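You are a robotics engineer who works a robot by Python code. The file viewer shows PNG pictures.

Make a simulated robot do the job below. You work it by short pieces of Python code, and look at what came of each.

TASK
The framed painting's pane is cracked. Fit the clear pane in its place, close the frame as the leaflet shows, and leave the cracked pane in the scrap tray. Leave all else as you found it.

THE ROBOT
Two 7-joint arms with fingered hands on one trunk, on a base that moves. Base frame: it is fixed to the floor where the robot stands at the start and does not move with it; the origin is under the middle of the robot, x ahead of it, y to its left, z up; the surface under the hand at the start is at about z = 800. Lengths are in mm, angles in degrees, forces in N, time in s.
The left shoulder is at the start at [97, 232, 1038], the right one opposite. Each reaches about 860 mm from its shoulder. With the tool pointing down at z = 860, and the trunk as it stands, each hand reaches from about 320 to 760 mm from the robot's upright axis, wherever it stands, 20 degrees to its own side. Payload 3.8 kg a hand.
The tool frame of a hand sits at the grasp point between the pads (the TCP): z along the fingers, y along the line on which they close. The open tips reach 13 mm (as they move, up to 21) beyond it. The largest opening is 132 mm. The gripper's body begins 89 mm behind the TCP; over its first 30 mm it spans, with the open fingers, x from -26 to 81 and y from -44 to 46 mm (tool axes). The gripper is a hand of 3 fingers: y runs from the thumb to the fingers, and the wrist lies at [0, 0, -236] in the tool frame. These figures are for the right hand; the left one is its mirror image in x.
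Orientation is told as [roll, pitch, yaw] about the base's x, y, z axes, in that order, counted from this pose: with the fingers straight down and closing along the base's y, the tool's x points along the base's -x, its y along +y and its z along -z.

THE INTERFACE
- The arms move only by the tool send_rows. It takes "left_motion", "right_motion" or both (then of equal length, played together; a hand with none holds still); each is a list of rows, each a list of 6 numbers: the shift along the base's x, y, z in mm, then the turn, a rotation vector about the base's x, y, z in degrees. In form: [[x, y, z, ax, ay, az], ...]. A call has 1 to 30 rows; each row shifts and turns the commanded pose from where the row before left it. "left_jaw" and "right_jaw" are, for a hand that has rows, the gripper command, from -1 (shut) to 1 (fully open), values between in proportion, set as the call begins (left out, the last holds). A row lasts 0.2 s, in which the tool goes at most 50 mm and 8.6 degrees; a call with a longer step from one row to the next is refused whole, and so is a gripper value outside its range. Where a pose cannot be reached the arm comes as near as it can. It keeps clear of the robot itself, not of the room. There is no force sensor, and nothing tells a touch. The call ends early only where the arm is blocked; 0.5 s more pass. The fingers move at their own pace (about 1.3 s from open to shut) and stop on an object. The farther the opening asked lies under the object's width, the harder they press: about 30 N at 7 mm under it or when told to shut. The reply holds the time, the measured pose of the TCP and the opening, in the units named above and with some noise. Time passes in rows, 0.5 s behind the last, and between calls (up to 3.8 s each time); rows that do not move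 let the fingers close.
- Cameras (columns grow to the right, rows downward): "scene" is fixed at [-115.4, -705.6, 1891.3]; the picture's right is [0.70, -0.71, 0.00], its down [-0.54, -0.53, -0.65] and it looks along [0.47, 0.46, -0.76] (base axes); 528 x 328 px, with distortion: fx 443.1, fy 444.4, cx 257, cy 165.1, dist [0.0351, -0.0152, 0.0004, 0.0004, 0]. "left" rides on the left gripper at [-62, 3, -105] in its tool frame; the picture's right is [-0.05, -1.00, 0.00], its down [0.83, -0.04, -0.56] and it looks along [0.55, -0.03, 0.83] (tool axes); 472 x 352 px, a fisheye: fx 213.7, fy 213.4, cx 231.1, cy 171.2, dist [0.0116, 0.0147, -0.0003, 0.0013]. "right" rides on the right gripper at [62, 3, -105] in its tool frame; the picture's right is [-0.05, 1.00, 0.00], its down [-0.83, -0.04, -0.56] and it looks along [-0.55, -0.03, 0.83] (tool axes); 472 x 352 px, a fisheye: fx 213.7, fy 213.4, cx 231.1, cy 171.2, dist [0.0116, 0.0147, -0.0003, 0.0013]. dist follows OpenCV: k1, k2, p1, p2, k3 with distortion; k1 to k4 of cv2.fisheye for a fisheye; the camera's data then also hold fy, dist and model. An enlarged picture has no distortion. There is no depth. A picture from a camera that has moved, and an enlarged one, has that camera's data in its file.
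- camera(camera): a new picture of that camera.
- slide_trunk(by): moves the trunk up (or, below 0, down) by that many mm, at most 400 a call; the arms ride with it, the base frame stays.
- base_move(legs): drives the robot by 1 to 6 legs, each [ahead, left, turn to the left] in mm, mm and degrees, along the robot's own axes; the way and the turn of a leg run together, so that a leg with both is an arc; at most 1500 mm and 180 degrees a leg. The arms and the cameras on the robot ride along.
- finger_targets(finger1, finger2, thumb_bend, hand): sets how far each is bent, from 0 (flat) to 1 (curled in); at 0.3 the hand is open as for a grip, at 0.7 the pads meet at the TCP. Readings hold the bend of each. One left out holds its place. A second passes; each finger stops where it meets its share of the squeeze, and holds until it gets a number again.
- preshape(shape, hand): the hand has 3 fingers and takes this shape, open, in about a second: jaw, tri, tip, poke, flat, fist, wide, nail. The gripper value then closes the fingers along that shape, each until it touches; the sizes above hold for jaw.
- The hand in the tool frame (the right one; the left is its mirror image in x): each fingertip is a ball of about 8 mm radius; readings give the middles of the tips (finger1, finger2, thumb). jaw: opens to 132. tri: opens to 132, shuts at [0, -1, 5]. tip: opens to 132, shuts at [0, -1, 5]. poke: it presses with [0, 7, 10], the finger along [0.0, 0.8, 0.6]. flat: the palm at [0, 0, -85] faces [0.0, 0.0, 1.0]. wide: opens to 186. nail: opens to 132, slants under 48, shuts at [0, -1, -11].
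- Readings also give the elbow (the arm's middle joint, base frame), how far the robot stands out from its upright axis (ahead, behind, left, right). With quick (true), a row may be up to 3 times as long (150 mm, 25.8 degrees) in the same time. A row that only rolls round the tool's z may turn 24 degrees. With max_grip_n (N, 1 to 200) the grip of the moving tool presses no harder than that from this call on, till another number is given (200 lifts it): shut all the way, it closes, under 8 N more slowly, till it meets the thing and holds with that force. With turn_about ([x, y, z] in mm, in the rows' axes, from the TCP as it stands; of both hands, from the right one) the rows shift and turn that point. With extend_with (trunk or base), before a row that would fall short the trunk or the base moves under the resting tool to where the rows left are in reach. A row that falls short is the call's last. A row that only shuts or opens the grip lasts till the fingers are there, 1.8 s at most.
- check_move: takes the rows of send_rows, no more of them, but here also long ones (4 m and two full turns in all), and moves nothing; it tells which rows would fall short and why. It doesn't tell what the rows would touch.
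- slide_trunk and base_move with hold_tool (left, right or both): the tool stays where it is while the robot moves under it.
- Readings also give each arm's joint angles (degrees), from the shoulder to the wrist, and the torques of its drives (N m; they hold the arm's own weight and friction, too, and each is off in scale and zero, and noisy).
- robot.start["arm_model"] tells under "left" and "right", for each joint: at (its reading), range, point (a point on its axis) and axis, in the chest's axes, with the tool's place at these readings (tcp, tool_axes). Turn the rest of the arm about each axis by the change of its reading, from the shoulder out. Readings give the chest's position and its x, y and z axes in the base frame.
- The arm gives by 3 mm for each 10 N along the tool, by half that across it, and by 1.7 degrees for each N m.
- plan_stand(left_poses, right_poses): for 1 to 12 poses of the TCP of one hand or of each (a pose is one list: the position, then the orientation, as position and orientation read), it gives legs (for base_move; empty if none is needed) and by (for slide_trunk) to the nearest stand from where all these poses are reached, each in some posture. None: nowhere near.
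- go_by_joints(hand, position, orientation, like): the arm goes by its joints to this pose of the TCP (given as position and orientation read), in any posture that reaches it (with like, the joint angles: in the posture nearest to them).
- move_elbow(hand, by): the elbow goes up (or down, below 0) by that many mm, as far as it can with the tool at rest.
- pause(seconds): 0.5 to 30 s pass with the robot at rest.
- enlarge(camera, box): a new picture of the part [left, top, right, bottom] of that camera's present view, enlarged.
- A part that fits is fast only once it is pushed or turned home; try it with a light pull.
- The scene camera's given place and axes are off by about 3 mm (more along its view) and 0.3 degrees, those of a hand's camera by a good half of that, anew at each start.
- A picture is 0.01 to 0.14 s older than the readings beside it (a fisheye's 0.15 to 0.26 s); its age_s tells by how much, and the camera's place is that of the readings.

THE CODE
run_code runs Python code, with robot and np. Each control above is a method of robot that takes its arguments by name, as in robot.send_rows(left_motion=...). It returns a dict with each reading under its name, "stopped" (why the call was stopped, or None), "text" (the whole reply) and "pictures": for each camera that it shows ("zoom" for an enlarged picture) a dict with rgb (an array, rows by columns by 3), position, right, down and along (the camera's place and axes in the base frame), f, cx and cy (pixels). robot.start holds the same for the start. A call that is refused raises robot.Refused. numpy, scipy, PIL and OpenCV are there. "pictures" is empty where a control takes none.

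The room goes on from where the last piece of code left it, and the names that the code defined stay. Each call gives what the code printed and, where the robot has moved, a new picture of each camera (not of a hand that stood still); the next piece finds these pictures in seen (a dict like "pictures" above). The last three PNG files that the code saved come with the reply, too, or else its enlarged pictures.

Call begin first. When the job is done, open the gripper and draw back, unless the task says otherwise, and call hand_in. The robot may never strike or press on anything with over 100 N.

Request:
begin()

```text
The code runs in /workdir/runs/start0.
t: 0.0
left_position: [431.3, 83.7, 1079.6]
left_orientation: [0.0, 0.1, 0.0]
left_width: 132.0
left_shape: jaw
left_bend: [0.3, 0.3, 0.3]
left_fingertips: [[-12.3, 74.0, 4.6], [12.2, 74.6, 4.2], [0.6, -75.1, 4.0]]
left_joint angles: [140.0, 55.7, -58.7, 95.8, -61.2, 115.2, -8.2]
left_joint torques: [13.45, 0.87, 7.29, -2.14, -0.04, -0.07, -0.15]
left_elbow: [370.0, 342.8, 1176.1]
right_position: [375.3, -228.3, 1055.6]
right_orientation: [0.0, -0.1, 0.0]
right_width: 131.9
right_shape: jaw
right_bend: [0.3, 0.3, 0.3]
right_fingertips: [[11.7, 73.8, 4.8], [-11.8, 73.8, 4.7], [0.4, -74.7, 4.2]]
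right_joint angles: [15.0, 136.9, 49.0, 108.4, 138.5, -95.5, -38.3]
right_joint torques: [4.74, 7.86, 3.33, -5.55, 0.01, 0.18, 0.05]
right_elbow: [180.1, -448.9, 1239.3]
trunk travel left (down, up): [-325.0, 157.0]
robot x, y, heading: [-0.1, 0.7, -0.0]
stands out: [518.0, 283.0, 413.0, 525.0]
chest position: [51.6, -0.3, 1024.4]
chest axes: [[0.8578, 0.0, -0.514], [0.0, 1.0, 0.0], [0.514, 0.0, 0.8578]]
at 0 s; pictures: scene, right, left
```

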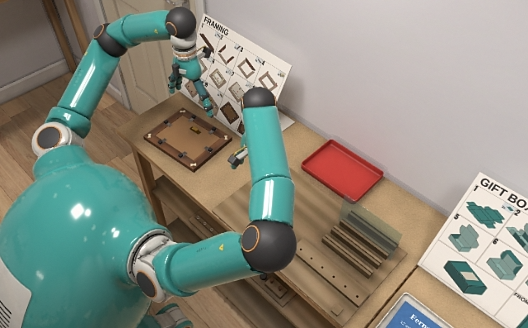

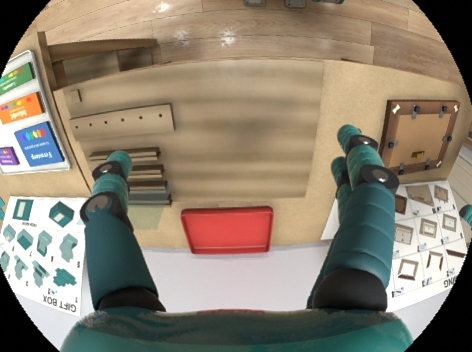

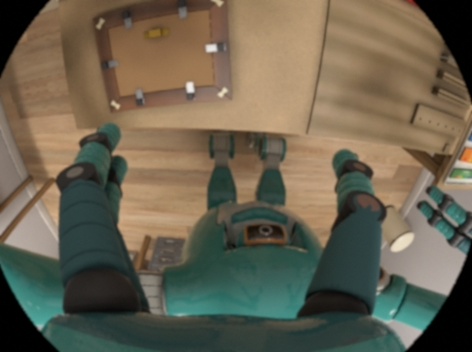

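```python
import json
print({k:v for k,v in robot.start.items() if k not in('pictures','text')})
for k,p in robot.start['pictures'].items():
    print(k,{a:b for a,b in p.items() if a!='rgb'})
r=robot.enlarge(camera='scene',box=[190,10,300,130])
r=robot.enlarge(camera='scene',box=[130,95,240,180])
r=robot.enlarge(camera='scene',box=[290,130,430,310])
```

```text
{'stopped': None, 't': 0.0, 'left_position': [431.3, 83.7, 1079.6], 'left_orientation': [0.0, 0.1, 0.0], 'left_width': 132.0, 'left_shape': 'jaw', 'left_bend': [0.3, 0.3, 0.3], 'left_fingertips': [[-12.3, 74.0, 4.6], [12.2, 74.6, 4.2], [0.6, -75.1, 4.0]], 'left_joint angles': [140.0, 55.7, -58.7, 95.8, -61.2, 115.2, -8.2], 'left_joint torques': [13.45, 0.87, 7.29, -2.14, -0.04, -0.07, -0.15], 'left_elbow': [370.0, 342.8, 1176.1], 'right_position': [375.3, -228.3, 1055.6], 'right_orientation': [0.0, -0.1, 0.0], 'right_width': 131.9, 'right_shape': 'jaw', 'right_bend': [0.3, 0.3, 0.3], 'right_fingertips': [[11.7, 73.8, 4.8], [-11.8, 73.8, 4.7], [0.4, -74.7, 4.2]], 'right_joint angles': [15.0, 136.9, 49.0, 108.4, 138.5, -95.5, -38.3], 'right_joint torques': [4.74, 7.86, 3.33, -5.55, 0.01, 0.18, 0.05], 'right_elbow': [180.1, -448.9, 1239.3], 'trunk travel left (down, up)': [-325.0, 157.0], 'robot x, y, heading': [-0.1, 0.7, -0.0], 'stands out': [518.0, 283.0, 413.0, 525.0], 'chest position': [51.6, -0.3, 1024.4], 'chest axes': [[0.8578, 0.0, -0.514], [0.0, 1.0, 0.0], [0.514, 0.0, 0.8578]], 'arm_model': {'left': {'at': [140.01, 55.68, -58.65, 95.85, -61.19, 115.16, -8.18], 'range': [[-66.0, 170.0], [-23.0, 147.0], [-147.0, 147.0], [2.0, 144.0], [-164.0, 164.0], [-115.0, 115.0], [-172.0, 172.0]], 'point': [[20.0, 173.9, 0.0], [33.1, 232.3, 34.4], [81.8, 272.6, 107.6], [193.6, 341.5, 293.5], [198.0, 265.8, 358.4], [176.1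, 84.6, 445.6], [204.4, 84.5, 398.5]], 'axis': [[0.0, -0.9553, -0.2955], [-0.7661, -0.1899, 0.614], [-0.503, -0.4174, -0.7568], [0.8624, -0.3001, -0.4077], [0.1079, 0.8958, -0.4312], [0.849, 0.1426, 0.5087], [-0.514, 0.0002, 0.8578]], 'slides': [False, False, False, False, False, False, False], 'tcp': [297.6, 84.5, 242.9], 'tool_axes': [[-0.8578, -0.0003, -0.514], [-0.0001, 1.0, -0.0003], [0.514, -0.0002, -0.8578]]}, 'right': {'at': [15.02, 136.86, 49.03, 108.36, 138.53, -95.47, -38.3], 'range': [[-66.0, 170.0], [-23.0, 147.0], [-147.0, 147.0], [2.0, 144.0], [-164.0, 164.0], [-115.0, 115.0], [-172.0, 172.0]], 'point': [[20.0, -173.9, 0.0], [25.3, -242.7, 0.7], [12.9, -309.3, 69.7], [-2.4, -447.2, 250.1], [44.1, -386.6, 314.3], [141.2, -228.5, 395.0], [169.5, -228.5, 347.9]], 'axis': [[0.0, -0.9553, 0.2955], [-0.9658, -0.0766, -0.2476], [-0.1283, -0.6888, 0.7135], [-0.8769, 0.4148, 0.2428], [0.4801, 0.7813, 0.399], [0.6731, -0.6197, 0.4036], [0.5142, -0.0001, -0.8577]], 'slides': [False, False, False, False, False, False, False], 'tcp': [262.7, -228.5, 192.3], 'tool_axes': [[-0.8577, 0.0, -0.5142], [0.0, 1.0, -0.0001], [0.5142, -0.0001, -0.8577]]}}}
scene {'position': array([-115.4, -705.6, 1891.3]), 'right': array([ 0.7015, -0.7126,  0.    ]), 'down': array([-0.5394, -0.531 , -0.6535]), 'along': array([ 0.4657,  0.4585, -0.7569]), 'f': 443.1, 'cx': 257.0, 'cy': 165.1, 'fy': 444.4, 'dist': array([ 0.0351, -0.0152,  0.0004,  0.0004,  0.    ]), 'model': 'radial', 'age_s': 0.101}
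right {'position': array([ 313. , -226.7, 1159.7]), 'right': array([ 5.480e-02,  9.986e-01, -9.000e-04]), 'down': array([ 0.8308, -0.0451,  0.5547]), 'along': array([ 0.5538, -0.0311, -0.832 ]), 'f': 213.7, 'cx': 231.1, 'cy': 171.2, 'fy': 213.4, 'dist': array([ 0.0116,  0.0147, -0.0003,  0.0013]), 'model': 'fisheye', 'age_s': 0.218}
left {'position': array([ 493.1,   86. , 1186. ]), 'right': array([ 0.0523, -0.9986,  0.0022]), 'down': array([-0.8307, -0.0423,  0.5552]), 'along': array([-0.5543, -0.0308, -0.8317]), 'f': 213.7, 'cx': 231.1, 'cy': 171.2, 'fy': 213.4, 'dist': array([ 0.0116,  0.0147, -0.0003,  0.0013]), 'model': 'fisheye', 'age_s': 0.203}
at 0 s; pictures: 002_zoom.png, 003_zoom.png, 004_zoom.png
```

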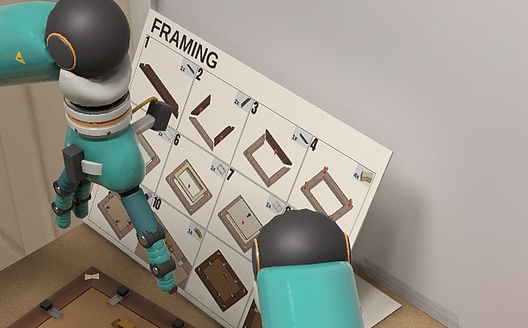

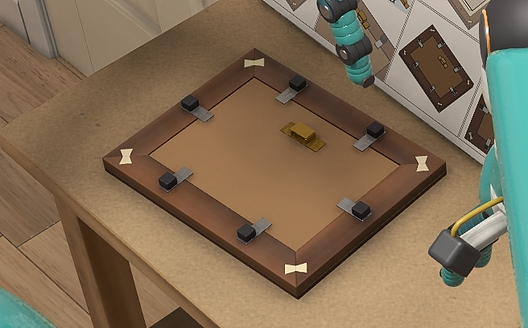

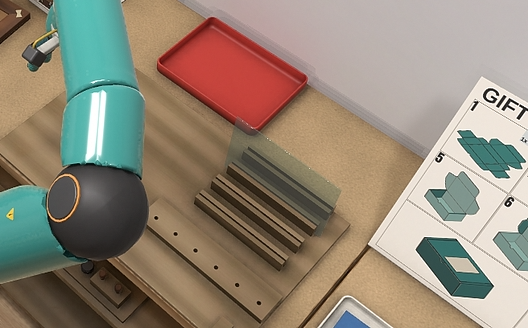

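```python
import cv2, os
from PIL import Image
from scipy.spatial.transform import Rotation as Rot
np.set_printoptions(precision=1, suppress=True, linewidth=160)
def ray(p,u,v):
    K=np.array([[p['f'],0,p['cx']],[0,p.get('fy',p['f']),p['cy']],[0,0,1.]])
    pt=np.array([[[u,v]]],float)
    m=p.get('model')
    if m=='fisheye': x=cv2.fisheye.undistortPoints(pt,K,np.array(p['dist'],float))[0,0]
    elif m=='radial': x=cv2.undistortPoints(pt,K,np.array(p['dist'],float))[0,0]
    else: x=np.array([(u-p['cx'])/p['f'],(v-p['cy'])/p.get('fy',p['f'])])
    d=np.array(p['right'])*x[0]+np.array(p['down'])*x[1]+np.array(p['along'])
    return np.array(p['position'],float),d/np.linalg.norm(d)
def hit(p,u,v,z):
    o,d=ray(p,u,v); return o+d*(z-o[2])/d[2]
def proj(p,X):
    X=np.atleast_2d(np.array(X,float))-np.array(p['position'])
    c=np.stack([X@np.array(p['right']),X@np.array(p['down']),X@np.array(p['along'])],1)
    K=np.array([[p['f'],0,p['cx']],[0,p.get('fy',p['f']),p['cy']],[0,0,1.]])
    m=p.get('model')
    if m=='fisheye':
        r=np.hypot(c[:,0],c[:,1])+1e-12; th=np.arctan2(r,c[:,2]); k=p['dist']
        td=th*(1+k[0]*th**2+k[1]*th**4+k[2]*th**6+k[3]*th**8)
        return np.stack([K[0,0]*td*c[:,0]/r+K[0,2],K[1,1]*td*c[:,1]/r+K[1,2]],1)
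    if m=='radial':
        return cv2.projectPoints(c.reshape(-1,1,3),np.zeros(3),np.zeros(3),K,np.array(p['dist'],float))[0][:,0]
    return np.stack([K[0,0]*c[:,0]/c[:,2]+K[0,2],K[1,1]*c[:,1]/c[:,2]+K[1,2]],1)
def tri(rays):
    A=np.zeros((3,3));b=np.zeros(3)
    for o,d in rays:
        M=np.eye(3)-np.outer(d,d);A+=M;b+=M@o
    X=np.linalg.solve(A,b)
    return X,[float(np.linalg.norm(np.cross(X-o,d))) for o,d in rays]
Z={}
def zoom(name,cam,box):
    r=robot.enlarge(camera=cam,box=[int(b) for b in box]); Z[name]=r['pictures']['zoom']; return Z[name]
z=zoom('s_frame','scene',[130,95,240,180]); print({a:b for a,b in z.items() if a!='rgb'}, z['rgb'].shape)
z=zoom('r_leaf','right',[360,170,472,300]); print({a:b for a,b in z.items() if a!='rgb'}, z['rgb'].shape)
z=zoom('r_rack','right',[50,80,200,240])
S=robot.start['pictures']
for n,(u,v) in dict(trayA=(301,166),trayB=(331,139),trayC=(383,172),trayD=(355,203),tabL=(116,131),tabF=(381,328),leafA=(205,14),leafB=(291,65)).items(): print(n,hit(S['scene'],u,v,800))
```

```text
{'position': array([-115.4, -705.6, 1891.3]), 'right': array([ 0.7, -0.7,  0. ]), 'down': array([-0.5, -0.5, -0.7]), 'along': array([ 0.5,  0.5, -0.8]), 'f': 1718.3, 'cx': 542.6, 'cy': 270.6, 'age_s': 0.101} (328, 528, 3)
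{'position': array([ 313. , -226.7, 1159.7]), 'right': array([ 0.1,  1. , -0. ]), 'down': array([ 0.8, -0. ,  0.6]), 'along': array([ 0.6, -0. , -0.8]), 'f': 219.1, 'cx': 1.9, 'cy': 1.9, 'age_s': 0.218} (472, 472, 3)
trayA [ 653.5 -149.   800. ]
trayB [ 817.6 -142.5  800. ]
trayC [ 818.3 -352.3  800. ]
trayD [ 656.4 -361.7  800. ]
tabL [323.7 414.  800. ]
tabF [ 394.  -631.7  800. ]
leafA [1038.8  765.1  800. ]
leafB [1030.9  230.7  800. ]
at 0 s; pictures: 005_zoom.png, 006_zoom.png, 007_zoom.png
```

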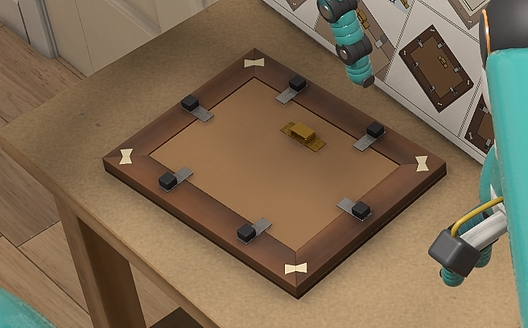

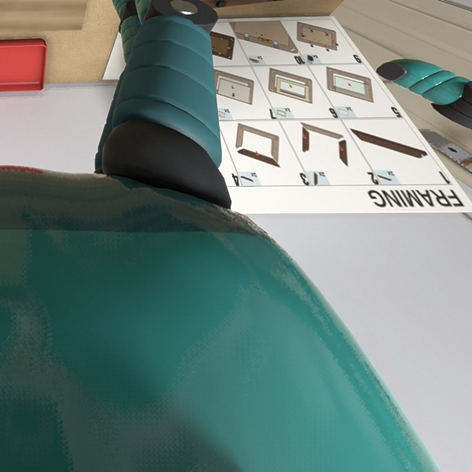

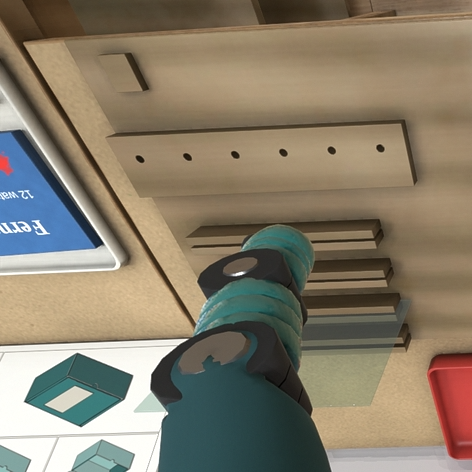

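```python
np.set_printoptions(precision=2, suppress=True, linewidth=160)
R0=np.array([[-1,0,0],[0,1,0],[0,0,-1.]])
last=dict(robot.start)
def Rrpy(o): return Rot.from_euler('xyz',o,degrees=True).as_matrix()
def upd(r):
    global last
    for k,v in r.items():
        if k not in('pictures',): last[k]=v
    if r.get('stopped'): print('STOPPED',r['stopped'])
    return r
def pos(h): return np.array(last[h+'_position'],float)
def ori(h): return np.array(last[h+'_orientation'],float)
def st(h): print(h,pos(h),ori(h),'w',last[h+'_width'],'J',last[h+'_joint angles'],'elb',last[h+'_elbow'])
def mkrows(p0,R_0,p1,R_1,step=40,astep=7.5,n=None):
    dp=np.array(p1,float)-p0; rv=Rot.from_matrix(R_1@R_0.T).as_rotvec(degrees=True)
    if n is None: n=int(max(1,np.ceil(np.linalg.norm(dp)/step),np.ceil(np.linalg.norm(rv)/astep)))
    return [list(map(float,np.r_[dp,rv]/n))]*n
def go(h,p=None,o=None,step=40,astep=7.5,jaw=None,check=False,**kw):
    p=pos(h) if p is None else np.array(p,float)
    o=ori(h) if o is None else o
    R1=np.array(o) if np.shape(o)==(3,3) else Rrpy(o)
    rows=mkrows(pos(h),Rrpy(ori(h)),p,R1,step,astep)
    if check:
        r=robot.check_move(**{h+'_motion':rows[:30]} ) if len(rows)<=30 else robot.check_move(**{h+'_motion':mkrows(pos(h),Rrpy(ori(h)),p,R1,n=30)})
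        print(r['text']); return r
    while rows:
        a={h+'_motion':rows[:30]}; rows=rows[30:]
        if jaw is not None: a[h+'_jaw']=jaw
        r=upd(robot.send_rows(**a,**kw))
        if r.get('stopped'): break
    return r
go('left',[300,450,1100],[0,0,0],check=True)
go('right',[420,100,1080],[0,0,30],check=True)
```

```text
left hand would fall short: row 7, 8, 9, 10 (row 7: joint 1, 6 at its end (1 is at the shoulder); short by 41.0 mm and 0.0 degrees; another posture of the arm reaches the last pose; with extend_with the robot looks for a place from which the rows are in reach)
left fingertips at the last pose, as now bent (base frame): [[312.0, 525.0, 1095.0], [288.0, 525.0, 1095.0], [300.0, 376.0, 1096.0]]
right hand would fall short: row 3, 4, 5, 6, 7, 8, 9 (row 3: joint 2 at its end (1 is at the shoulder); short by 19.0 mm and 2.0 degrees; the last pose is in reach with the trunk moved by 150.0 mm; with extend_with the robot looks for a place from which the rows are in reach)
right fingertips at the last pose, as now bent (base frame): [[373.0, 158.0, 1074.0], [394.0, 170.0, 1074.0], [458.0, 35.0, 1075.0]]
at 0 s; pictures: scene
```

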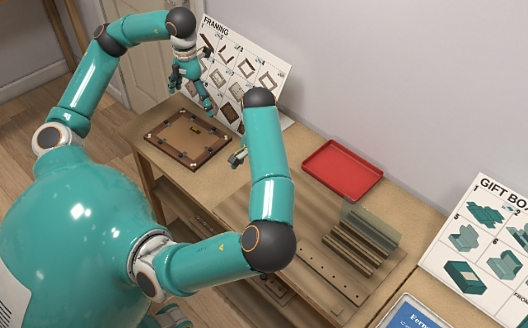

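```python
AM=robot.start['arm_model']
def fk(h,q,chest=None,full=False):
    m=AM[h]; R=np.eye(3); t=np.zeros(3); pts=[]
    for i in range(7):
        a=np.array(m['axis'][i]); a=a/np.linalg.norm(a); p=np.array(m['point'][i])
        pts.append(R@p+t)
        Ri=Rot.from_rotvec(a*np.radians(q[i]-m['at'][i])).as_matrix()
        t=R@(p-Ri@p)+t; R=R@Ri
    P=R@np.array(m['tcp'])+t; T=R@np.array(m['tool_axes']).T
    cp,ca=(np.array(last['chest position']),np.array(last['chest axes']).T) if chest is None else chest
    if full: return cp+ca@P,ca@T,[cp+ca@p for p in pts]
    return cp+ca@P,ca@T
for h in('left','right'):
    P,T,pts=fk(h,last[h+'_joint angles'],full=True); print(P,T,np.array(pts),sep='\n')
from scipy.optimize import least_squares
def ik(h,p,o,q0=None,chest=None,n=1,seed=0):
    R1=(np.array(o) if np.shape(o)==(3,3) else Rrpy(o))@R0
    rg=np.array(AM[h]['range']); rs=np.random.RandomState(seed); out=[]
    for k in range(n):
        q=np.array(q0 if q0 is not None else last[h+'_joint angles'],float) if k==0 else rs.uniform(rg[:,0],rg[:,1])
        q=np.clip(q,rg[:,0]+1,rg[:,1]-1); qs=q.copy()
        def f(q):
            P,T=fk(h,q,chest); mid=rg.mean(1); hw=(rg[:,1]-rg[:,0])/2
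            return np.r_[P-p,3*Rot.from_matrix(T@R1.T).as_rotvec(degrees=True),0.5*((q-mid)/hw)**4]
        s=least_squares(f,q,bounds=(rg[:,0],rg[:,1]),max_nfev=60)
        e=np.linalg.norm(s.fun[:6]); mar=np.min(np.minimum(s.x-rg[:,0],rg[:,1]-s.x))
        out.append((e,mar,s.x,fk(h,s.x,chest,True)[2][3]))
    return out
for h,p,o in[('left',[330,450,980],[0,0,0]),('left',[400,400,1000],[0,0,0]),('left',[400,400,1000],[0,0,45]),('right',[450,0,980],[0,0,30]),('right',[450,100,980],[0,0,30])]:
    print(h,p,o,ik(h,np.array(p),o)); go(h,p,o,check=True)
```

```text
[ 432.02   84.58 1079.64]
[[-1. -0. -0.]
 [-0.  1.  0.]
 [ 0.  0. -1.]]
[[  68.76  173.6  1014.12]
 [  97.68  232.   1036.89]
 [ 177.06  272.33 1074.64]
 [ 368.52  341.3  1176.59]
 [ 405.8   265.65 1229.96]
 [ 432.15   84.47 1315.97]
 [ 432.18   84.42 1261.02]]
[ 375.68 -229.   1053.97]
[[-1. -0. -0.]
 [-0.  1. -0.]
 [ 0. -0. -1.]]
[[  68.76 -174.2  1014.12]
 [  73.66 -243.   1012.  ]
 [  98.51 -309.55 1077.6 ]
 [ 178.18 -447.33 1240.28]
 [ 251.08 -386.68 1271.3 ]
 [ 375.84 -228.52 1290.3 ]
 [ 375.86 -228.64 1235.35]]
left [330, 450, 980] [0, 0, 0] [(np.float64(0.012920722899103652), np.float64(14.457697616216507), array([ 96.  , 132.54, -49.59, 117.91, -57.84,  96.86, -71.06]), array([  44.11,  521.54, 1165.19]))]
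every row is in reach
left fingertips at the last pose, as now bent (base frame): [[342.0, 525.0, 975.0], [318.0, 525.0, 975.0], [330.0, 376.0, 976.0]]
left [400, 400, 1000] [0, 0, 0] [(np.float64(0.0026330139769448315), np.float64(5.4998234593232525), array([112.95, 109.84, -53.46, 110.6 , -64.66, 109.5 , -54.86]), array([ 158.6 ,  537.18, 1125.06]))]
every row is in reach
left fingertips at the last pose, as now bent (base frame): [[412.0, 474.0, 996.0], [388.0, 474.0, 996.0], [400.0, 325.0, 997.0]]
left [400, 400, 1000] [0, 0, 45] [(np.float64(0.002633560435489022), np.float64(5.4992425459706595), array([112.94, 109.84, -53.46, 110.59, -64.66, 109.5 ,  -9.86]), array([ 158.6 ,  537.18, 1125.06]))]
every row is in reach
left fingertips at the last pose, as now bent (base frame): [[356.0, 461.0, 996.0], [339.0, 444.0, 996.0], [453.0, 347.0, 997.0]]
right [450, 0, 980] [0, 0, 30] [(np.float64(79.79551431116903), np.float64(4.9965365178650245e-11), array([-30.11, 147.  ,  90.  , 110.93, 119.28, -68.91, -46.23]), array([ 291.97, -402.37, 1182.94]))]
right hand would fall short: row 3, 4, 5, 6, 7 (row 3: joint 2 at its end (1 is at the shoulder); short by 7.0 mm and 1.0 degrees; another posture of the arm reaches the last pose; with extend_with the robot looks for a place from which the rows are in reach)
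right fingertips at the last pose, as now bent (base frame): [[403.0, 58.0, 974.0], [424.0, 70.0, 974.0], [488.0, -65.0, 975.0]]
right [450, 100, 980] [0, 0, 30] [(np.float64(139.62477117410708), np.float64(2.35459651776182e-09), array([-31.64, 147.  ,  90.  , 116.39, 116.09, -52.02, -40.89]), array([ 294.67, -403.21, 1178.14]))]
right hand would fall short: row 3, 4, 5, 6, 7, 8, 9 (row 3: joint 2 at its end (1 is at the shoulder); short by 17.0 mm and 2.0 degrees; the last pose is in reach with the trunk moved by 100.0 mm; with extend_with the robot looks for a place from which the rows are in reach)
right fingertips at the last pose, as now bent (base frame): [[403.0, 158.0, 974.0], [423.0, 170.0, 974.0], [487.0, 35.0, 975.0]]
at 0 s; pictures: scene
```

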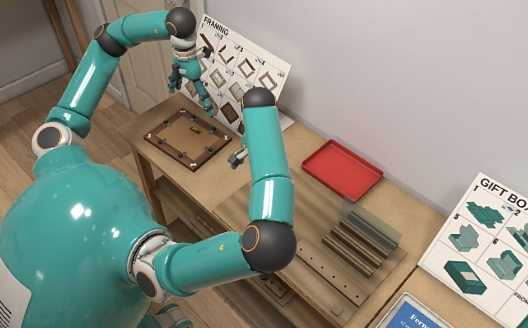

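```python
go('left',[340,450,990],[0,0,0]); st('left')
r=upd(robot.slide_trunk(by=140,hold_tool='both')); print(r['text'])
z=zoom('leaf','scene',[190,10,300,140])
```

```text
left [341.2 451.4 991.2] [-0.2  0.   0. ] w 132.0 J [121.6, 124.6, -65.7, 115.5, -63.7, 107.9, -65.6] elb [77.6, 544.7, 1121.7]
t: 5.3
left_position: [341.3, 450.6, 990.9]
left_orientation: [0.0, 0.1, 0.0]
left_width: 132.0
left_shape: jaw
left_bend: [0.3, 0.3, 0.3]
left_fingertips: [[-12.3, 74.0, 4.6], [12.2, 74.6, 4.2], [0.6, -75.1, 4.0]]
left_joint angles: [103.7, 112.0, -96.8, 117.5, -76.7, 79.3, -65.7]
left_joint torques: [6.55, 0.21, 8.82, -0.72, 0.04, 0.03, -0.12]
left_elbow: [62.8, 547.7, 1271.6]
right_position: [377.0, -228.4, 1053.4]
right_orientation: [0.0, 0.0, 0.0]
right_width: 131.9
right_shape: jaw
right_bend: [0.3, 0.3, 0.3]
right_fingertips: [[11.7, 73.8, 4.8], [-11.8, 73.8, 4.7], [0.4, -74.7, 4.2]]
right_joint angles: [-22.7, 146.8, 40.9, 114.4, 131.8, -65.0, -44.9]
right_joint torques: [6.92, 2.68, 3.34, -4.44, 0.0, 0.02, 0.06]
right_elbow: [166.6, -414.3, 1398.0]
trunk travel left (down, up): [-465.0, 17.0]
robot x, y, heading: [-0.1, 0.7, -0.0]
stands out: [429.0, 280.0, 619.0, 487.0]
chest position: [-1.8, -0.4, 1169.3]
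chest axes: [[0.9796, 0.0, -0.2009], [0.0, 1.0, -0.0001], [0.2009, 0.0001, 0.9796]]
at 5 s; pictures: scene, left, 019_zoom.png
```

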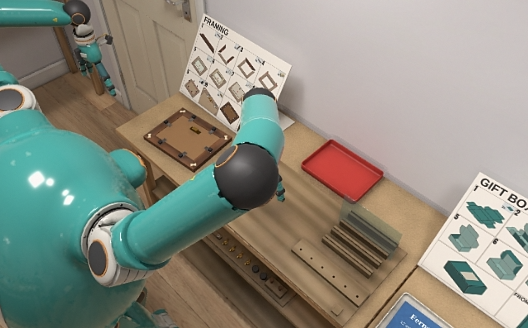

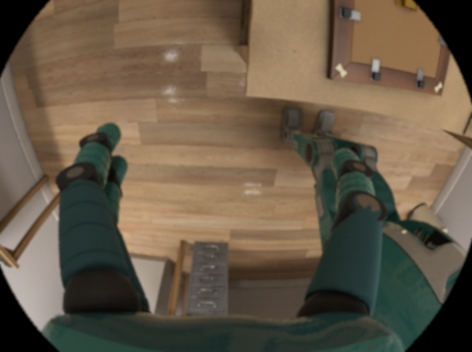

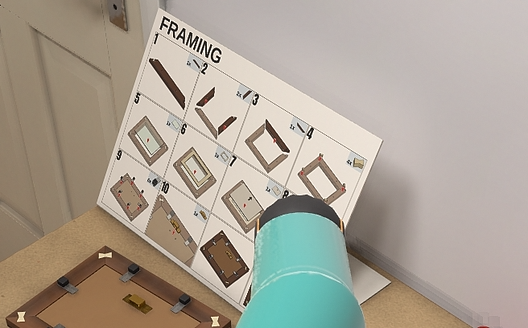

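```python
def iks(h,p,o,n=12):
    out=[x for x in ik(h,np.array(p,float),o,n=n) if x[0]<1.5]
    seenq=[]
    for e,m,q,el in sorted(out,key=lambda x:-x[1]):
        if any(np.abs(q-s).max()<10 for s in seenq): continue
        seenq.append(q); print('  margin %.0f'%m,q.round(0),'elbow',el.round(0))
    return seenq
for p,o in[([450,150,1000],[0,0,20]),([450,150,1000],[0,-20,20]),([450,-100,900],[0,0,0]),([600,-450,900],[0,0,0])]:
    print(p,o); iks('right',p,o)
zoom('leafA','scene',[175,45,245,125])
zoom('shelf','scene',[190,210,330,328])
```

```text
[450, 150, 1000] [0, 0, 20]
  margin 33 [ 127.   10. -101.   61.  -55.   75.  139.] elbow [ 322. -113. 1297.]
  margin 31 [118.  11. -86.  61. 109. -84. -37.] elbow [ 339. -127. 1258.]
  margin 15 [ 105.    6.  -61.   61.   83. -100.  -35.] elbow [ 347. -126. 1187.]
[450, 150, 1000] [0, -20, 20]
  margin 41 [117.  19. -84.  87.  86. -74. -15.] elbow [ 350. -173. 1266.]
  margin 10 [ 136.   17. -108.   87.  -72.   52.  162.] elbow [ 304. -137. 1353.]
  margin 8 [ 112.   18.  -78.   87. -100.   80.  164.] elbow [ 356. -176. 1239.]
[450, -100, 900] [0, 0, 0]
  margin 39 [ 97.  50. -86. 103.  92. -76. -17.] elbow [ 337. -368. 1205.]
  margin 10 [  79.   45.  -62.  103. -100.   95.  162.] elbow [ 329. -373. 1117.]
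  margin 9 [103.  50. -94. 103. -84.  71. 163.] elbow [ 337. -360. 1232.]
[600, -450, 900] [0, 0, 0]
  margin 36 [ 90.  60. -88.  43. -74.  79.  90.] elbow [ 306. -424. 1184.]
  margin 27 [ 80.  57. -61.  42. -94.  88.  91.] elbow [ 302. -427. 1151.]
  margin 27 [ 80.  57. -60.  42.  84. -88. -89.] elbow [ 302. -427. 1149.]
  margin 21 [  90.   19.   90.   43.  -69.  -94. -132.] elbow [ 359. -273. 1128.]
  margin 20 [103.  23. 127.  42.  73.  78.  48.] elbow [ 363. -275. 1188.]
  margin 17 [ 86.  19.  77.  43. 123.  98.  51.] elbow [ 355. -281. 1110.]
at 5 s; pictures: 021_zoom.png, 022_zoom.png
```

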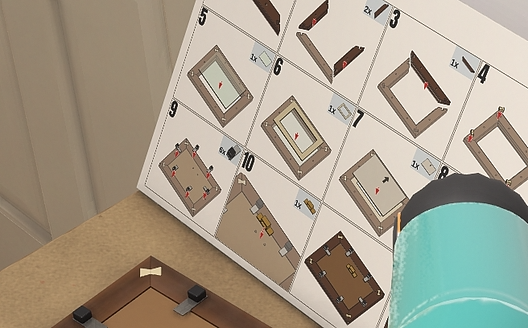

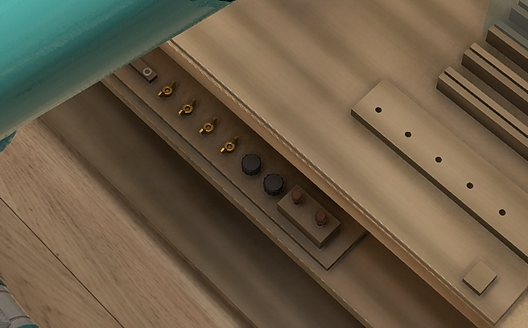

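```python
r=upd(robot.go_by_joints(hand='right',position=[430,-100,1030],orientation=[0,-10,10],like=[110,40,-86,103,92,-76,-17])); st('right')
go('right',[470,170,1010],[0,-20,10],check=True)
```

```text
right [ 429.5  -99.  1030.1] [  0.  -10.1  10.2] w 131.9 J [100.6, 57.3, -67.9, 116.1, 92.5, -89.7, -18.8] elb [317.1, -393.8, 1242.4]
every row is in reach
right fingertips at the last pose, as now bent (base frame): [[449.0, 240.0, 1001.0], [471.0, 244.0, 1009.0], [485.0, 95.0, 1006.0]]
at 10 s; pictures: scene, right
```

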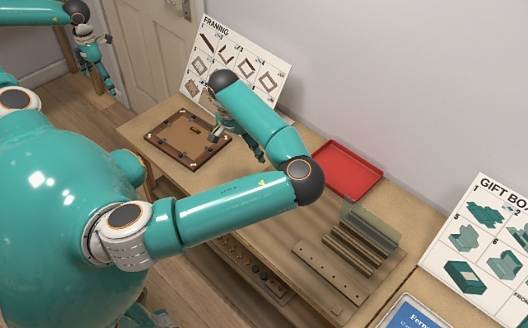

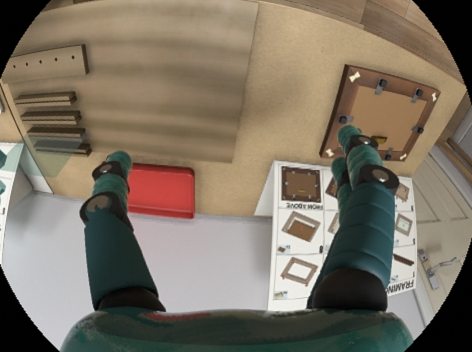

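```python
go('right',[490,200,980],[0,-20,0]); st('right')
r=robot.camera(camera='right'); P=r['pictures']['right']
def save(name,rgb,rot=0,sc=1):
    im=Image.fromarray(np.asarray(rgb).astype(np.uint8))
    if rot: im=im.rotate(rot,expand=True)
    if sc!=1: im=im.resize((int(im.width*sc),int(im.height*sc)),Image.LANCZOS)
    im.save(name+'.png')
```

```text
right [489.7 199.6 979.3] [ -0.1 -19.9   0. ] w 131.9 J [111.9, 1.2, -75.9, 58.8, 76.3, -85.0, -8.5] elb [328.0, -88.8, 1205.8]
at 13 s; pictures: scene, right
```

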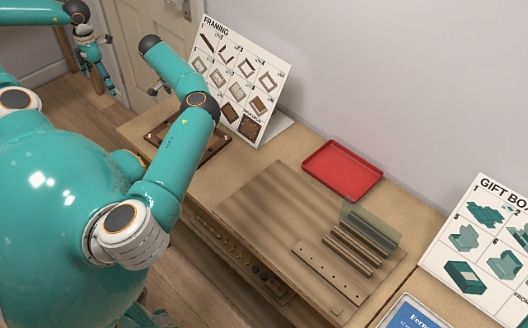

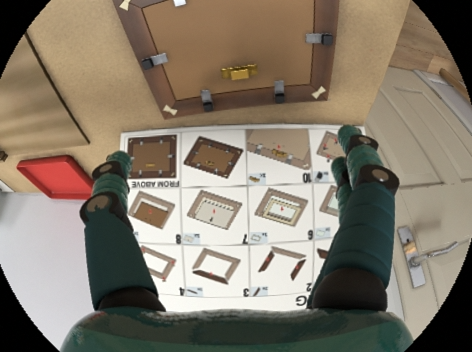

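```python
a=zoom('L1','right',[115,120,245,250]); save('a',a['rgb'],180,2)
a=zoom('L2','right',[235,120,365,250]); save('b',a['rgb'],180,2)
a=zoom('L3','scene',[175,10,300,150]); save('c',a['rgb'],0,2)
```

```text
at 13 s; pictures: a.png, b.png, c.png
```

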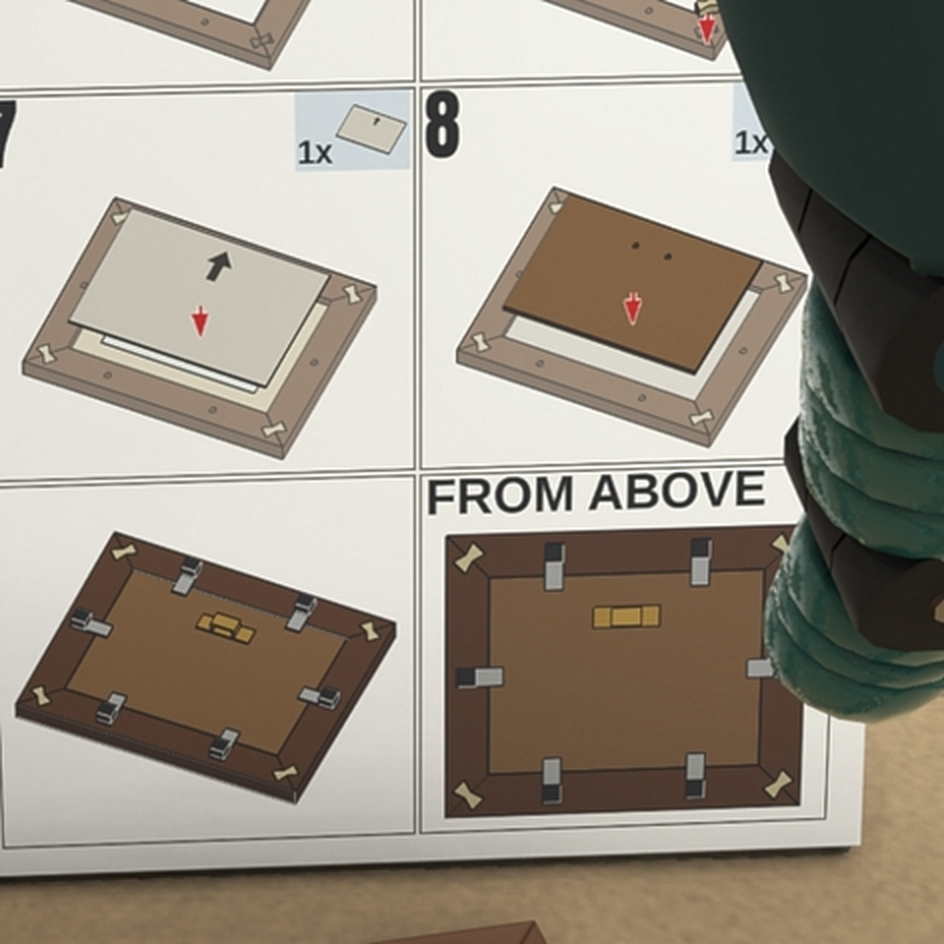

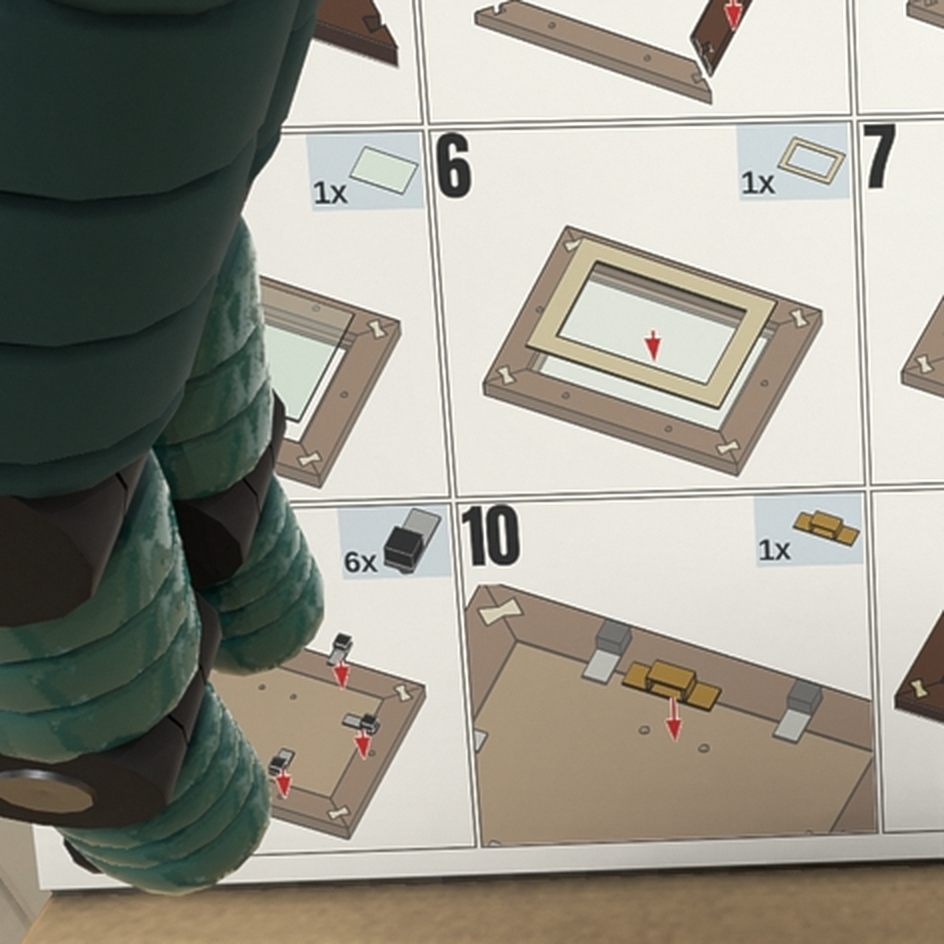

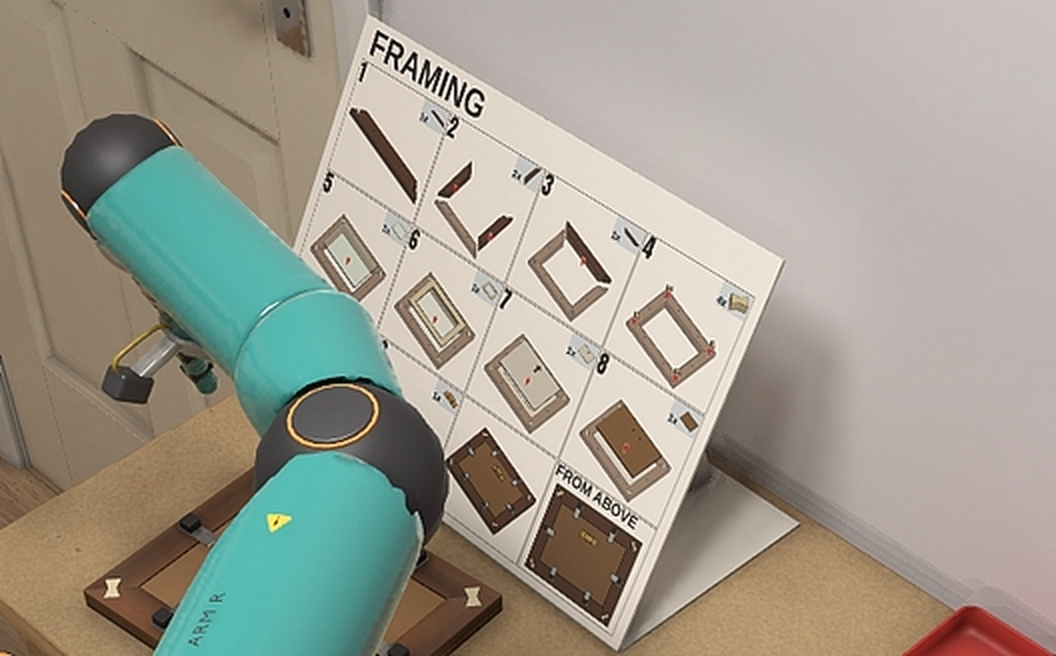

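```python
go('right',[470,200,960],[0,25,0],check=True)
go('right',[450,200,960],[0,15,0],check=True)
```

```text
right hand would fall short: row 4, 5, 6 (row 4: the arm is stretched; short by 4.0 mm and 7.0 degrees; no clear posture reaches the last pose from here; it does with the base 71.0 mm ahead and 71.0 to the left and the trunk moved by -150.0; it does with the tool turned by [19.0, -21.0, -9.0] degrees about the base axes; with extend_with the robot looks for a place from which the rows are in reach)
right fingertips at the last pose, as now bent (base frame): [[458.0, 274.0, 961.0], [480.0, 274.0, 951.0], [469.0, 125.0, 957.0]]
right hand would fall short: row 5 (row 5: the arm is stretched; short by 8.0 mm and 7.0 degrees; the last pose is in reach with the trunk moved by -50.0 mm; with extend_with the robot looks for a place from which the rows are in reach)
right fingertips at the last pose, as now bent (base frame): [[439.0, 274.0, 958.0], [462.0, 274.0, 952.0], [450.0, 125.0, 956.0]]
at 13 s; pictures: scene
```

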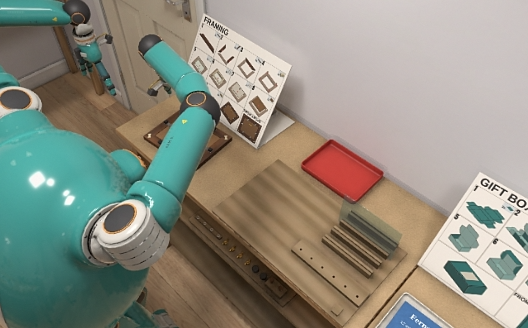

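```python
go('right',[420,190,930],[0,5,0]); st('right')
A1=robot.camera(camera='right')['pictures']['right']
a=zoom('F1','right',[100,30,370,270]); save('a',a['rgb'],0,2)
print({k:v for k,v in a.items() if k!='rgb'},a['rgb'].shape)
```

```text
right [420.6 189.9 930.6] [0.2 5.  0. ] w 131.9 J [104.5, -1.1, -70.6, 52.2, 90.7, -91.3, -16.0] elb [331.8, -89.9, 1167.3]
{'position': array([ 367.3,  192.7, 1039.9]), 'right': array([0.05, 1.  , 0.  ]), 'down': array([ 0.88, -0.05,  0.48]), 'along': array([ 0.48, -0.02, -0.88]), 'f': 272.5, 'cx': 226.7, 'cy': 281.3, 'age_s': 0.199} (472, 472, 3)
at 14 s; pictures: scene, right, a.png
```

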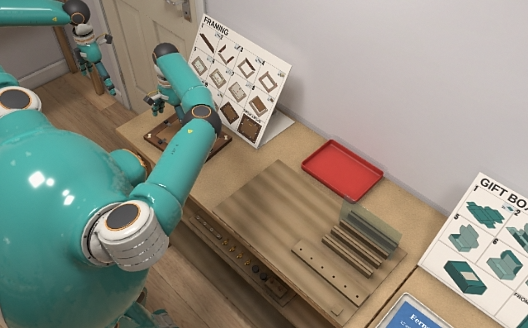

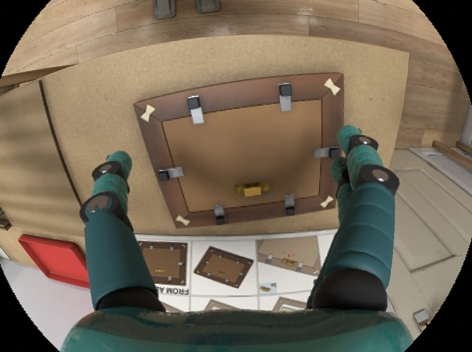

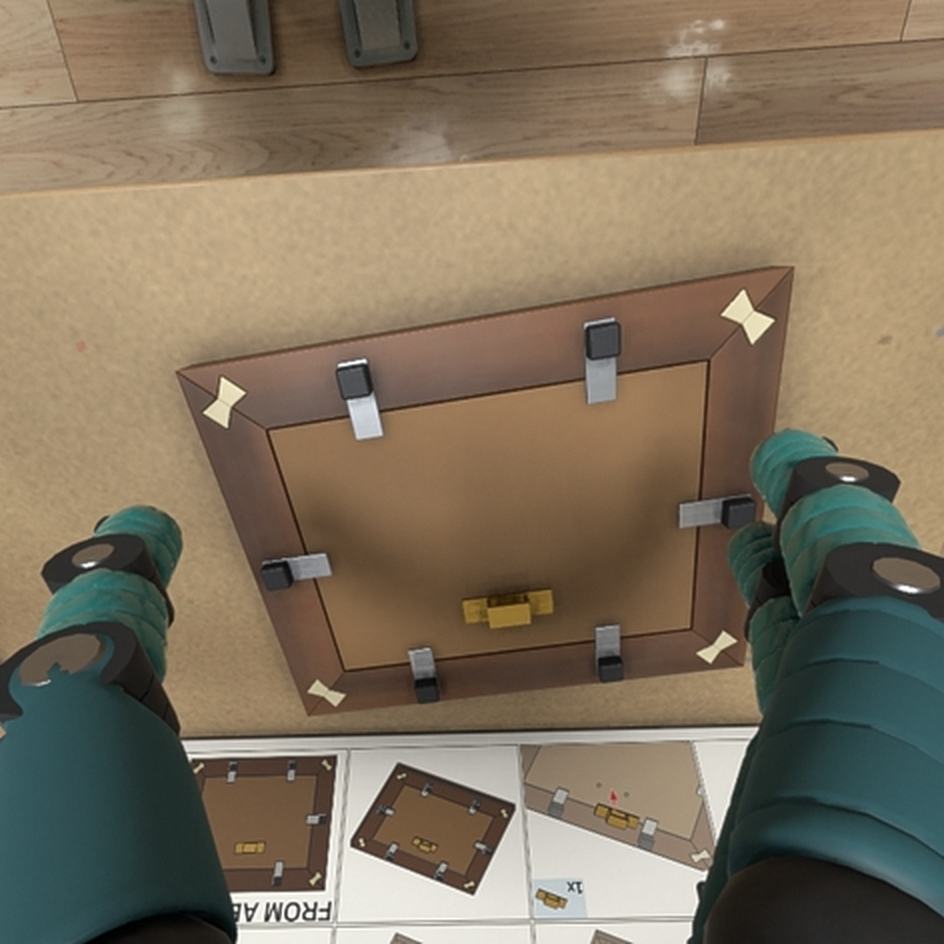

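```python
go('right',[420,90,900],[0,0,0]); st('right')
A2=robot.camera(camera='right')['pictures']['right']
go('right',[380,110,900],[0,0,45]); st('right')
A3=robot.camera(camera='right')['pictures']['right']
a=zoom('F3','right',[100,30,370,270]); save('a',a['rgb'],0,2)
from PIL import ImageDraw
def ortho(p,z,xr,yr,s=3,name=None,grid=20,marks=None):
    # up = +x, left = +y
    xs=np.arange(xr[1],xr[0],-1/s); ys=np.arange(yr[1],yr[0],-1/s)
    X,Y=np.meshgrid(xs,ys,indexing='ij')
    uv=proj(p,np.stack([X.ravel(),Y.ravel(),np.full(X.size,z)],1)).reshape(X.shape+(2,)).astype(np.float32)
    im=cv2.remap(np.asarray(p['rgb']).astype(np.uint8),uv[...,0],uv[...,1],cv2.INTER_CUBIC)
    if name:
        I=Image.fromarray(im); d=ImageDraw.Draw(I,'RGBA')
        if grid:
            for x in range(int(np.ceil(xr[0]/grid))*grid,int(xr[1]),grid):
                d.line([(0,(xr[1]-x)*s),(I.width,(xr[1]-x)*s)],fill=(0,255,255,60)); d.text((2,(xr[1]-x)*s-10),str(x),fill=(0,0,255,255))
            for y in range(int(np.ceil(yr[0]/grid))*grid,int(yr[1]),grid):
                d.line([((yr[1]-y)*s,0),((yr[1]-y)*s,I.height)],fill=(0,255,255,60)); d.text(((yr[1]-y)*s+2,2),str(y),fill=(0,0,255,255))
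        for m in (marks if marks is not None else []):
            u,v=(yr[1]-m[1])*s,(xr[1]-m[0])*s; d.line([(u-6,v),(u+6,v)],fill=(255,0,0,255)); d.line([(u,v-6),(u,v+6)],fill=(255,0,0,255))
        I.save(name+'.png')
    return im
```

```text
right [420.4  88.3 898.7] [-0.2  0.1 -0.2] w 131.9 J [96.5, 18.6, -75.2, 83.7, 85.2, -87.5, -5.5] elb [364.0, -201.1, 1152.7]
right [379.9 110.6 900.4] [-0.1 -0.2 45.3] w 131.9 J [98.0, 15.9, -76.4, 88.3, 85.5, -86.7, -43.1] elb [358.8, -187.5, 1157.4]
at 17 s; pictures: scene, right, a.png
```

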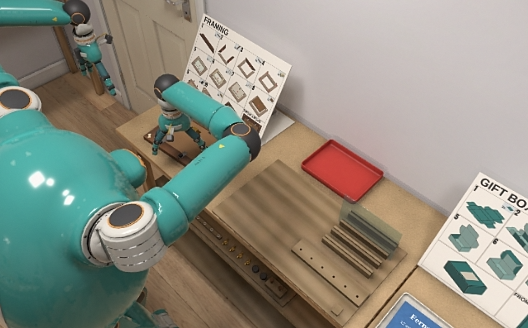

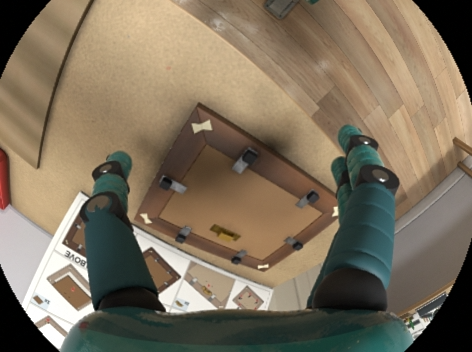

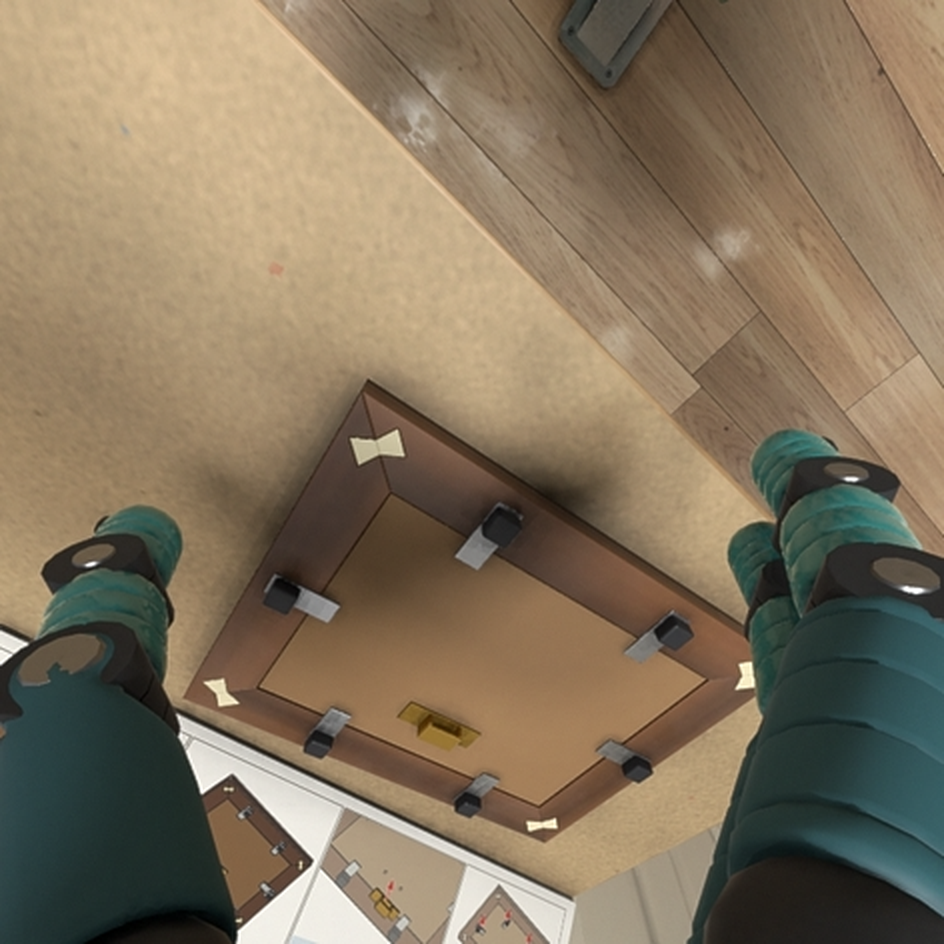

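```python
def r2(n,u,v,sc=2): return ray(Z[n],(u+.5)/sc-.5,(v+.5)/sc-.5)
F={'outNR':((177,372),(364,392),(298,285)),'outNL':((794,267),None,(104,157)),'outFR':((308,715),(183,697),(446,162)),'outFL':((743,665),(545,842),(254,48)),
'inNR':((268,430),(390,491),(297,251)),'inNL':((710,360),(708,679),(149,155)),'inFR':((344,670),(258,687),(399,166)),'inFL':((693,629),(540,806),(255,77)),
'keyNR':((225,402),(377,445),(296,269)),'keyFR':((326,693),(219,692),(422,163)),'keyFL':((716,647),(541,824),(254,63)),
'kNR':((354,381),(501,528),(246,230)),'kNL':((603,339),(676,633),(168,178)),'kR':((274,576),(279,596),(361,208)),'kL':((739,513),(638,770),(190,101)),'kFR':((427,691),(318,745),(376,128)),'kFL':((611,670),(467,806),(298,81)),
'hang':((509,615),(438,735),(303,130)),'speck':((81,346),(276,269),None)}
T={}
for k,(a,b,c) in F.items():
    rs=[r2('F1',*a)]+([r2('F3',*b)] if b else [])
    s=''
    if len(rs)>1: X,e=tri(rs); s=f'{X} {np.round(e,1)}'
    if c: rs.append(r2('s_frame',*c,sc=1))
    X,e=tri(rs); T[k]=X; print(k,s,'| all',X,np.round(e,1))
```

```text
outNR [396.82  82.99 816.13] [1.7 1.7] | all [397.32  81.94 811.94] [2.2 2.  1.2]
outNL  | all [374.44 320.55 806.87] [0.2 0.2]
outFR [569.59 105.9  825.01] [2.1 2.1] | all [581.78 102.69 812.06] [3.4 6.1 4.7]
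outFL [540.33 325.8  828.31] [5.7 5.7] | all [547.82 329.86 821.13] [4.5 8.  5.1]
inNR [421.29 113.47 815.07] [2. 2.] | all [422.11 112.79 810.55] [2.6 2.3 1.7]
inNL [399.67 291.83 815.22] [5.4 5.4] | all [400.29 291.42 813.66] [4.9 6.1 2.6]
inFR [540.74 129.22 824.18] [2.4 2.4] | all [549.04 127.43 813.28] [3.5 5.5 4.7]
inFL [519.97 299.84 825.08] [5.7 5.7] | all [526.54 302.87 817.48] [4.7 8.  5.4]
keyNR [409.5   98.35 814.94] [1.6 1.6] | all [409.55  97.66 810.64] [2.8 1.8 2.4]
keyFR [556.23 117.35 823.74] [2. 2.] | all [565.21 115.2  813.22] [3.  5.1 4.1]
keyFL [530.21 311.72 826.68] [5.5 5.5] | all [536.12 314.57 820.34] [4.6 7.4 4.6]
kNR [401.83 153.22 822.81] [2.5 2.5] | all [401.9  153.25 820.49] [3.  2.3 1.2]
kNL [389.67 247.53 823.12] [4.6 4.6] | all [390.17 247.22 822.52] [4.1 5.1 1.4]
kR [483.64 106.59 827.58] [1.9 1.9] | all [487.03 105.06 820.96] [2.6 3.3 2.7]
kL [458.86 308.27 828.64] [5.7 5.7] | all [460.23 308.07 826.87] [5.  6.7 3. ]
kFR [549.64 170.75 831.16] [3. 3.] | all [559.88 170.89 820.34] [3.4 6.1 4.1]
kFL [538.12 260.51 832.52] [4.4 4.4] | all [546.89 263.87 823.62] [3.7 6.9 4.4]
hang [506.86 211.96 828.77] [4. 4.] | all [511.77 212.9  821.86] [3.9 5.4 3.3]
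speck [387.97  38.23 800.2 ] [0.5 0.5] | all [387.97  38.23 800.2 ] [0.5 0.5]
at 17 s; pictures: none, as the robot has not moved
```

```python
A3b=robot.camera(camera='right')['pictures']['right']
for n,p in[('A1',A1),('F1',Z['F1']),('A2',A2),('A3',A3),('F3',Z['F3']),('A3b',A3b)]: print(n,p['position'],np.round(p['right'],4).tolist(),np.round(p['along'],4).tolist())
ims=[ortho(p,812,(360,610),(60,360),s=1.6,name='t') is None or np.array(Image.open('t.png')) for p in(A1,Z['F1'],A2,A3,Z['F3'],Z['s_frame'])]
save('a',np.vstack([np.hstack(ims[:3]),np.hstack(ims[3:])]))
os.remove('t.png')
```

```text
A1 [ 367.3  192.7 1039.9] [0.0521, 0.9987, 0.0002] [0.4791, -0.0248, -0.8774]
F1 [ 367.3  192.7 1039.9] [0.0521, 0.9987, 0.0002] [0.4791, -0.0248, -0.8774]
A2 [ 356.8   91.2 1004.1] [0.0542, 0.9986, -0.0025] [0.5533, -0.0322, -0.8323]
A3 [ 332.8   69.1 1005.1] [-0.6721, 0.7405, -0.0013] [0.4135, 0.3739, -0.8302]
F3 [ 332.8   69.1 1005.1] [-0.6721, 0.7405, -0.0013] [0.4135, 0.3739, -0.8302]
A3b [ 332.8   69.1 1005.1] [-0.6721, 0.7405, -0.0013] [0.4135, 0.3739, -0.8302]
at 17 s; pictures: a.png
```

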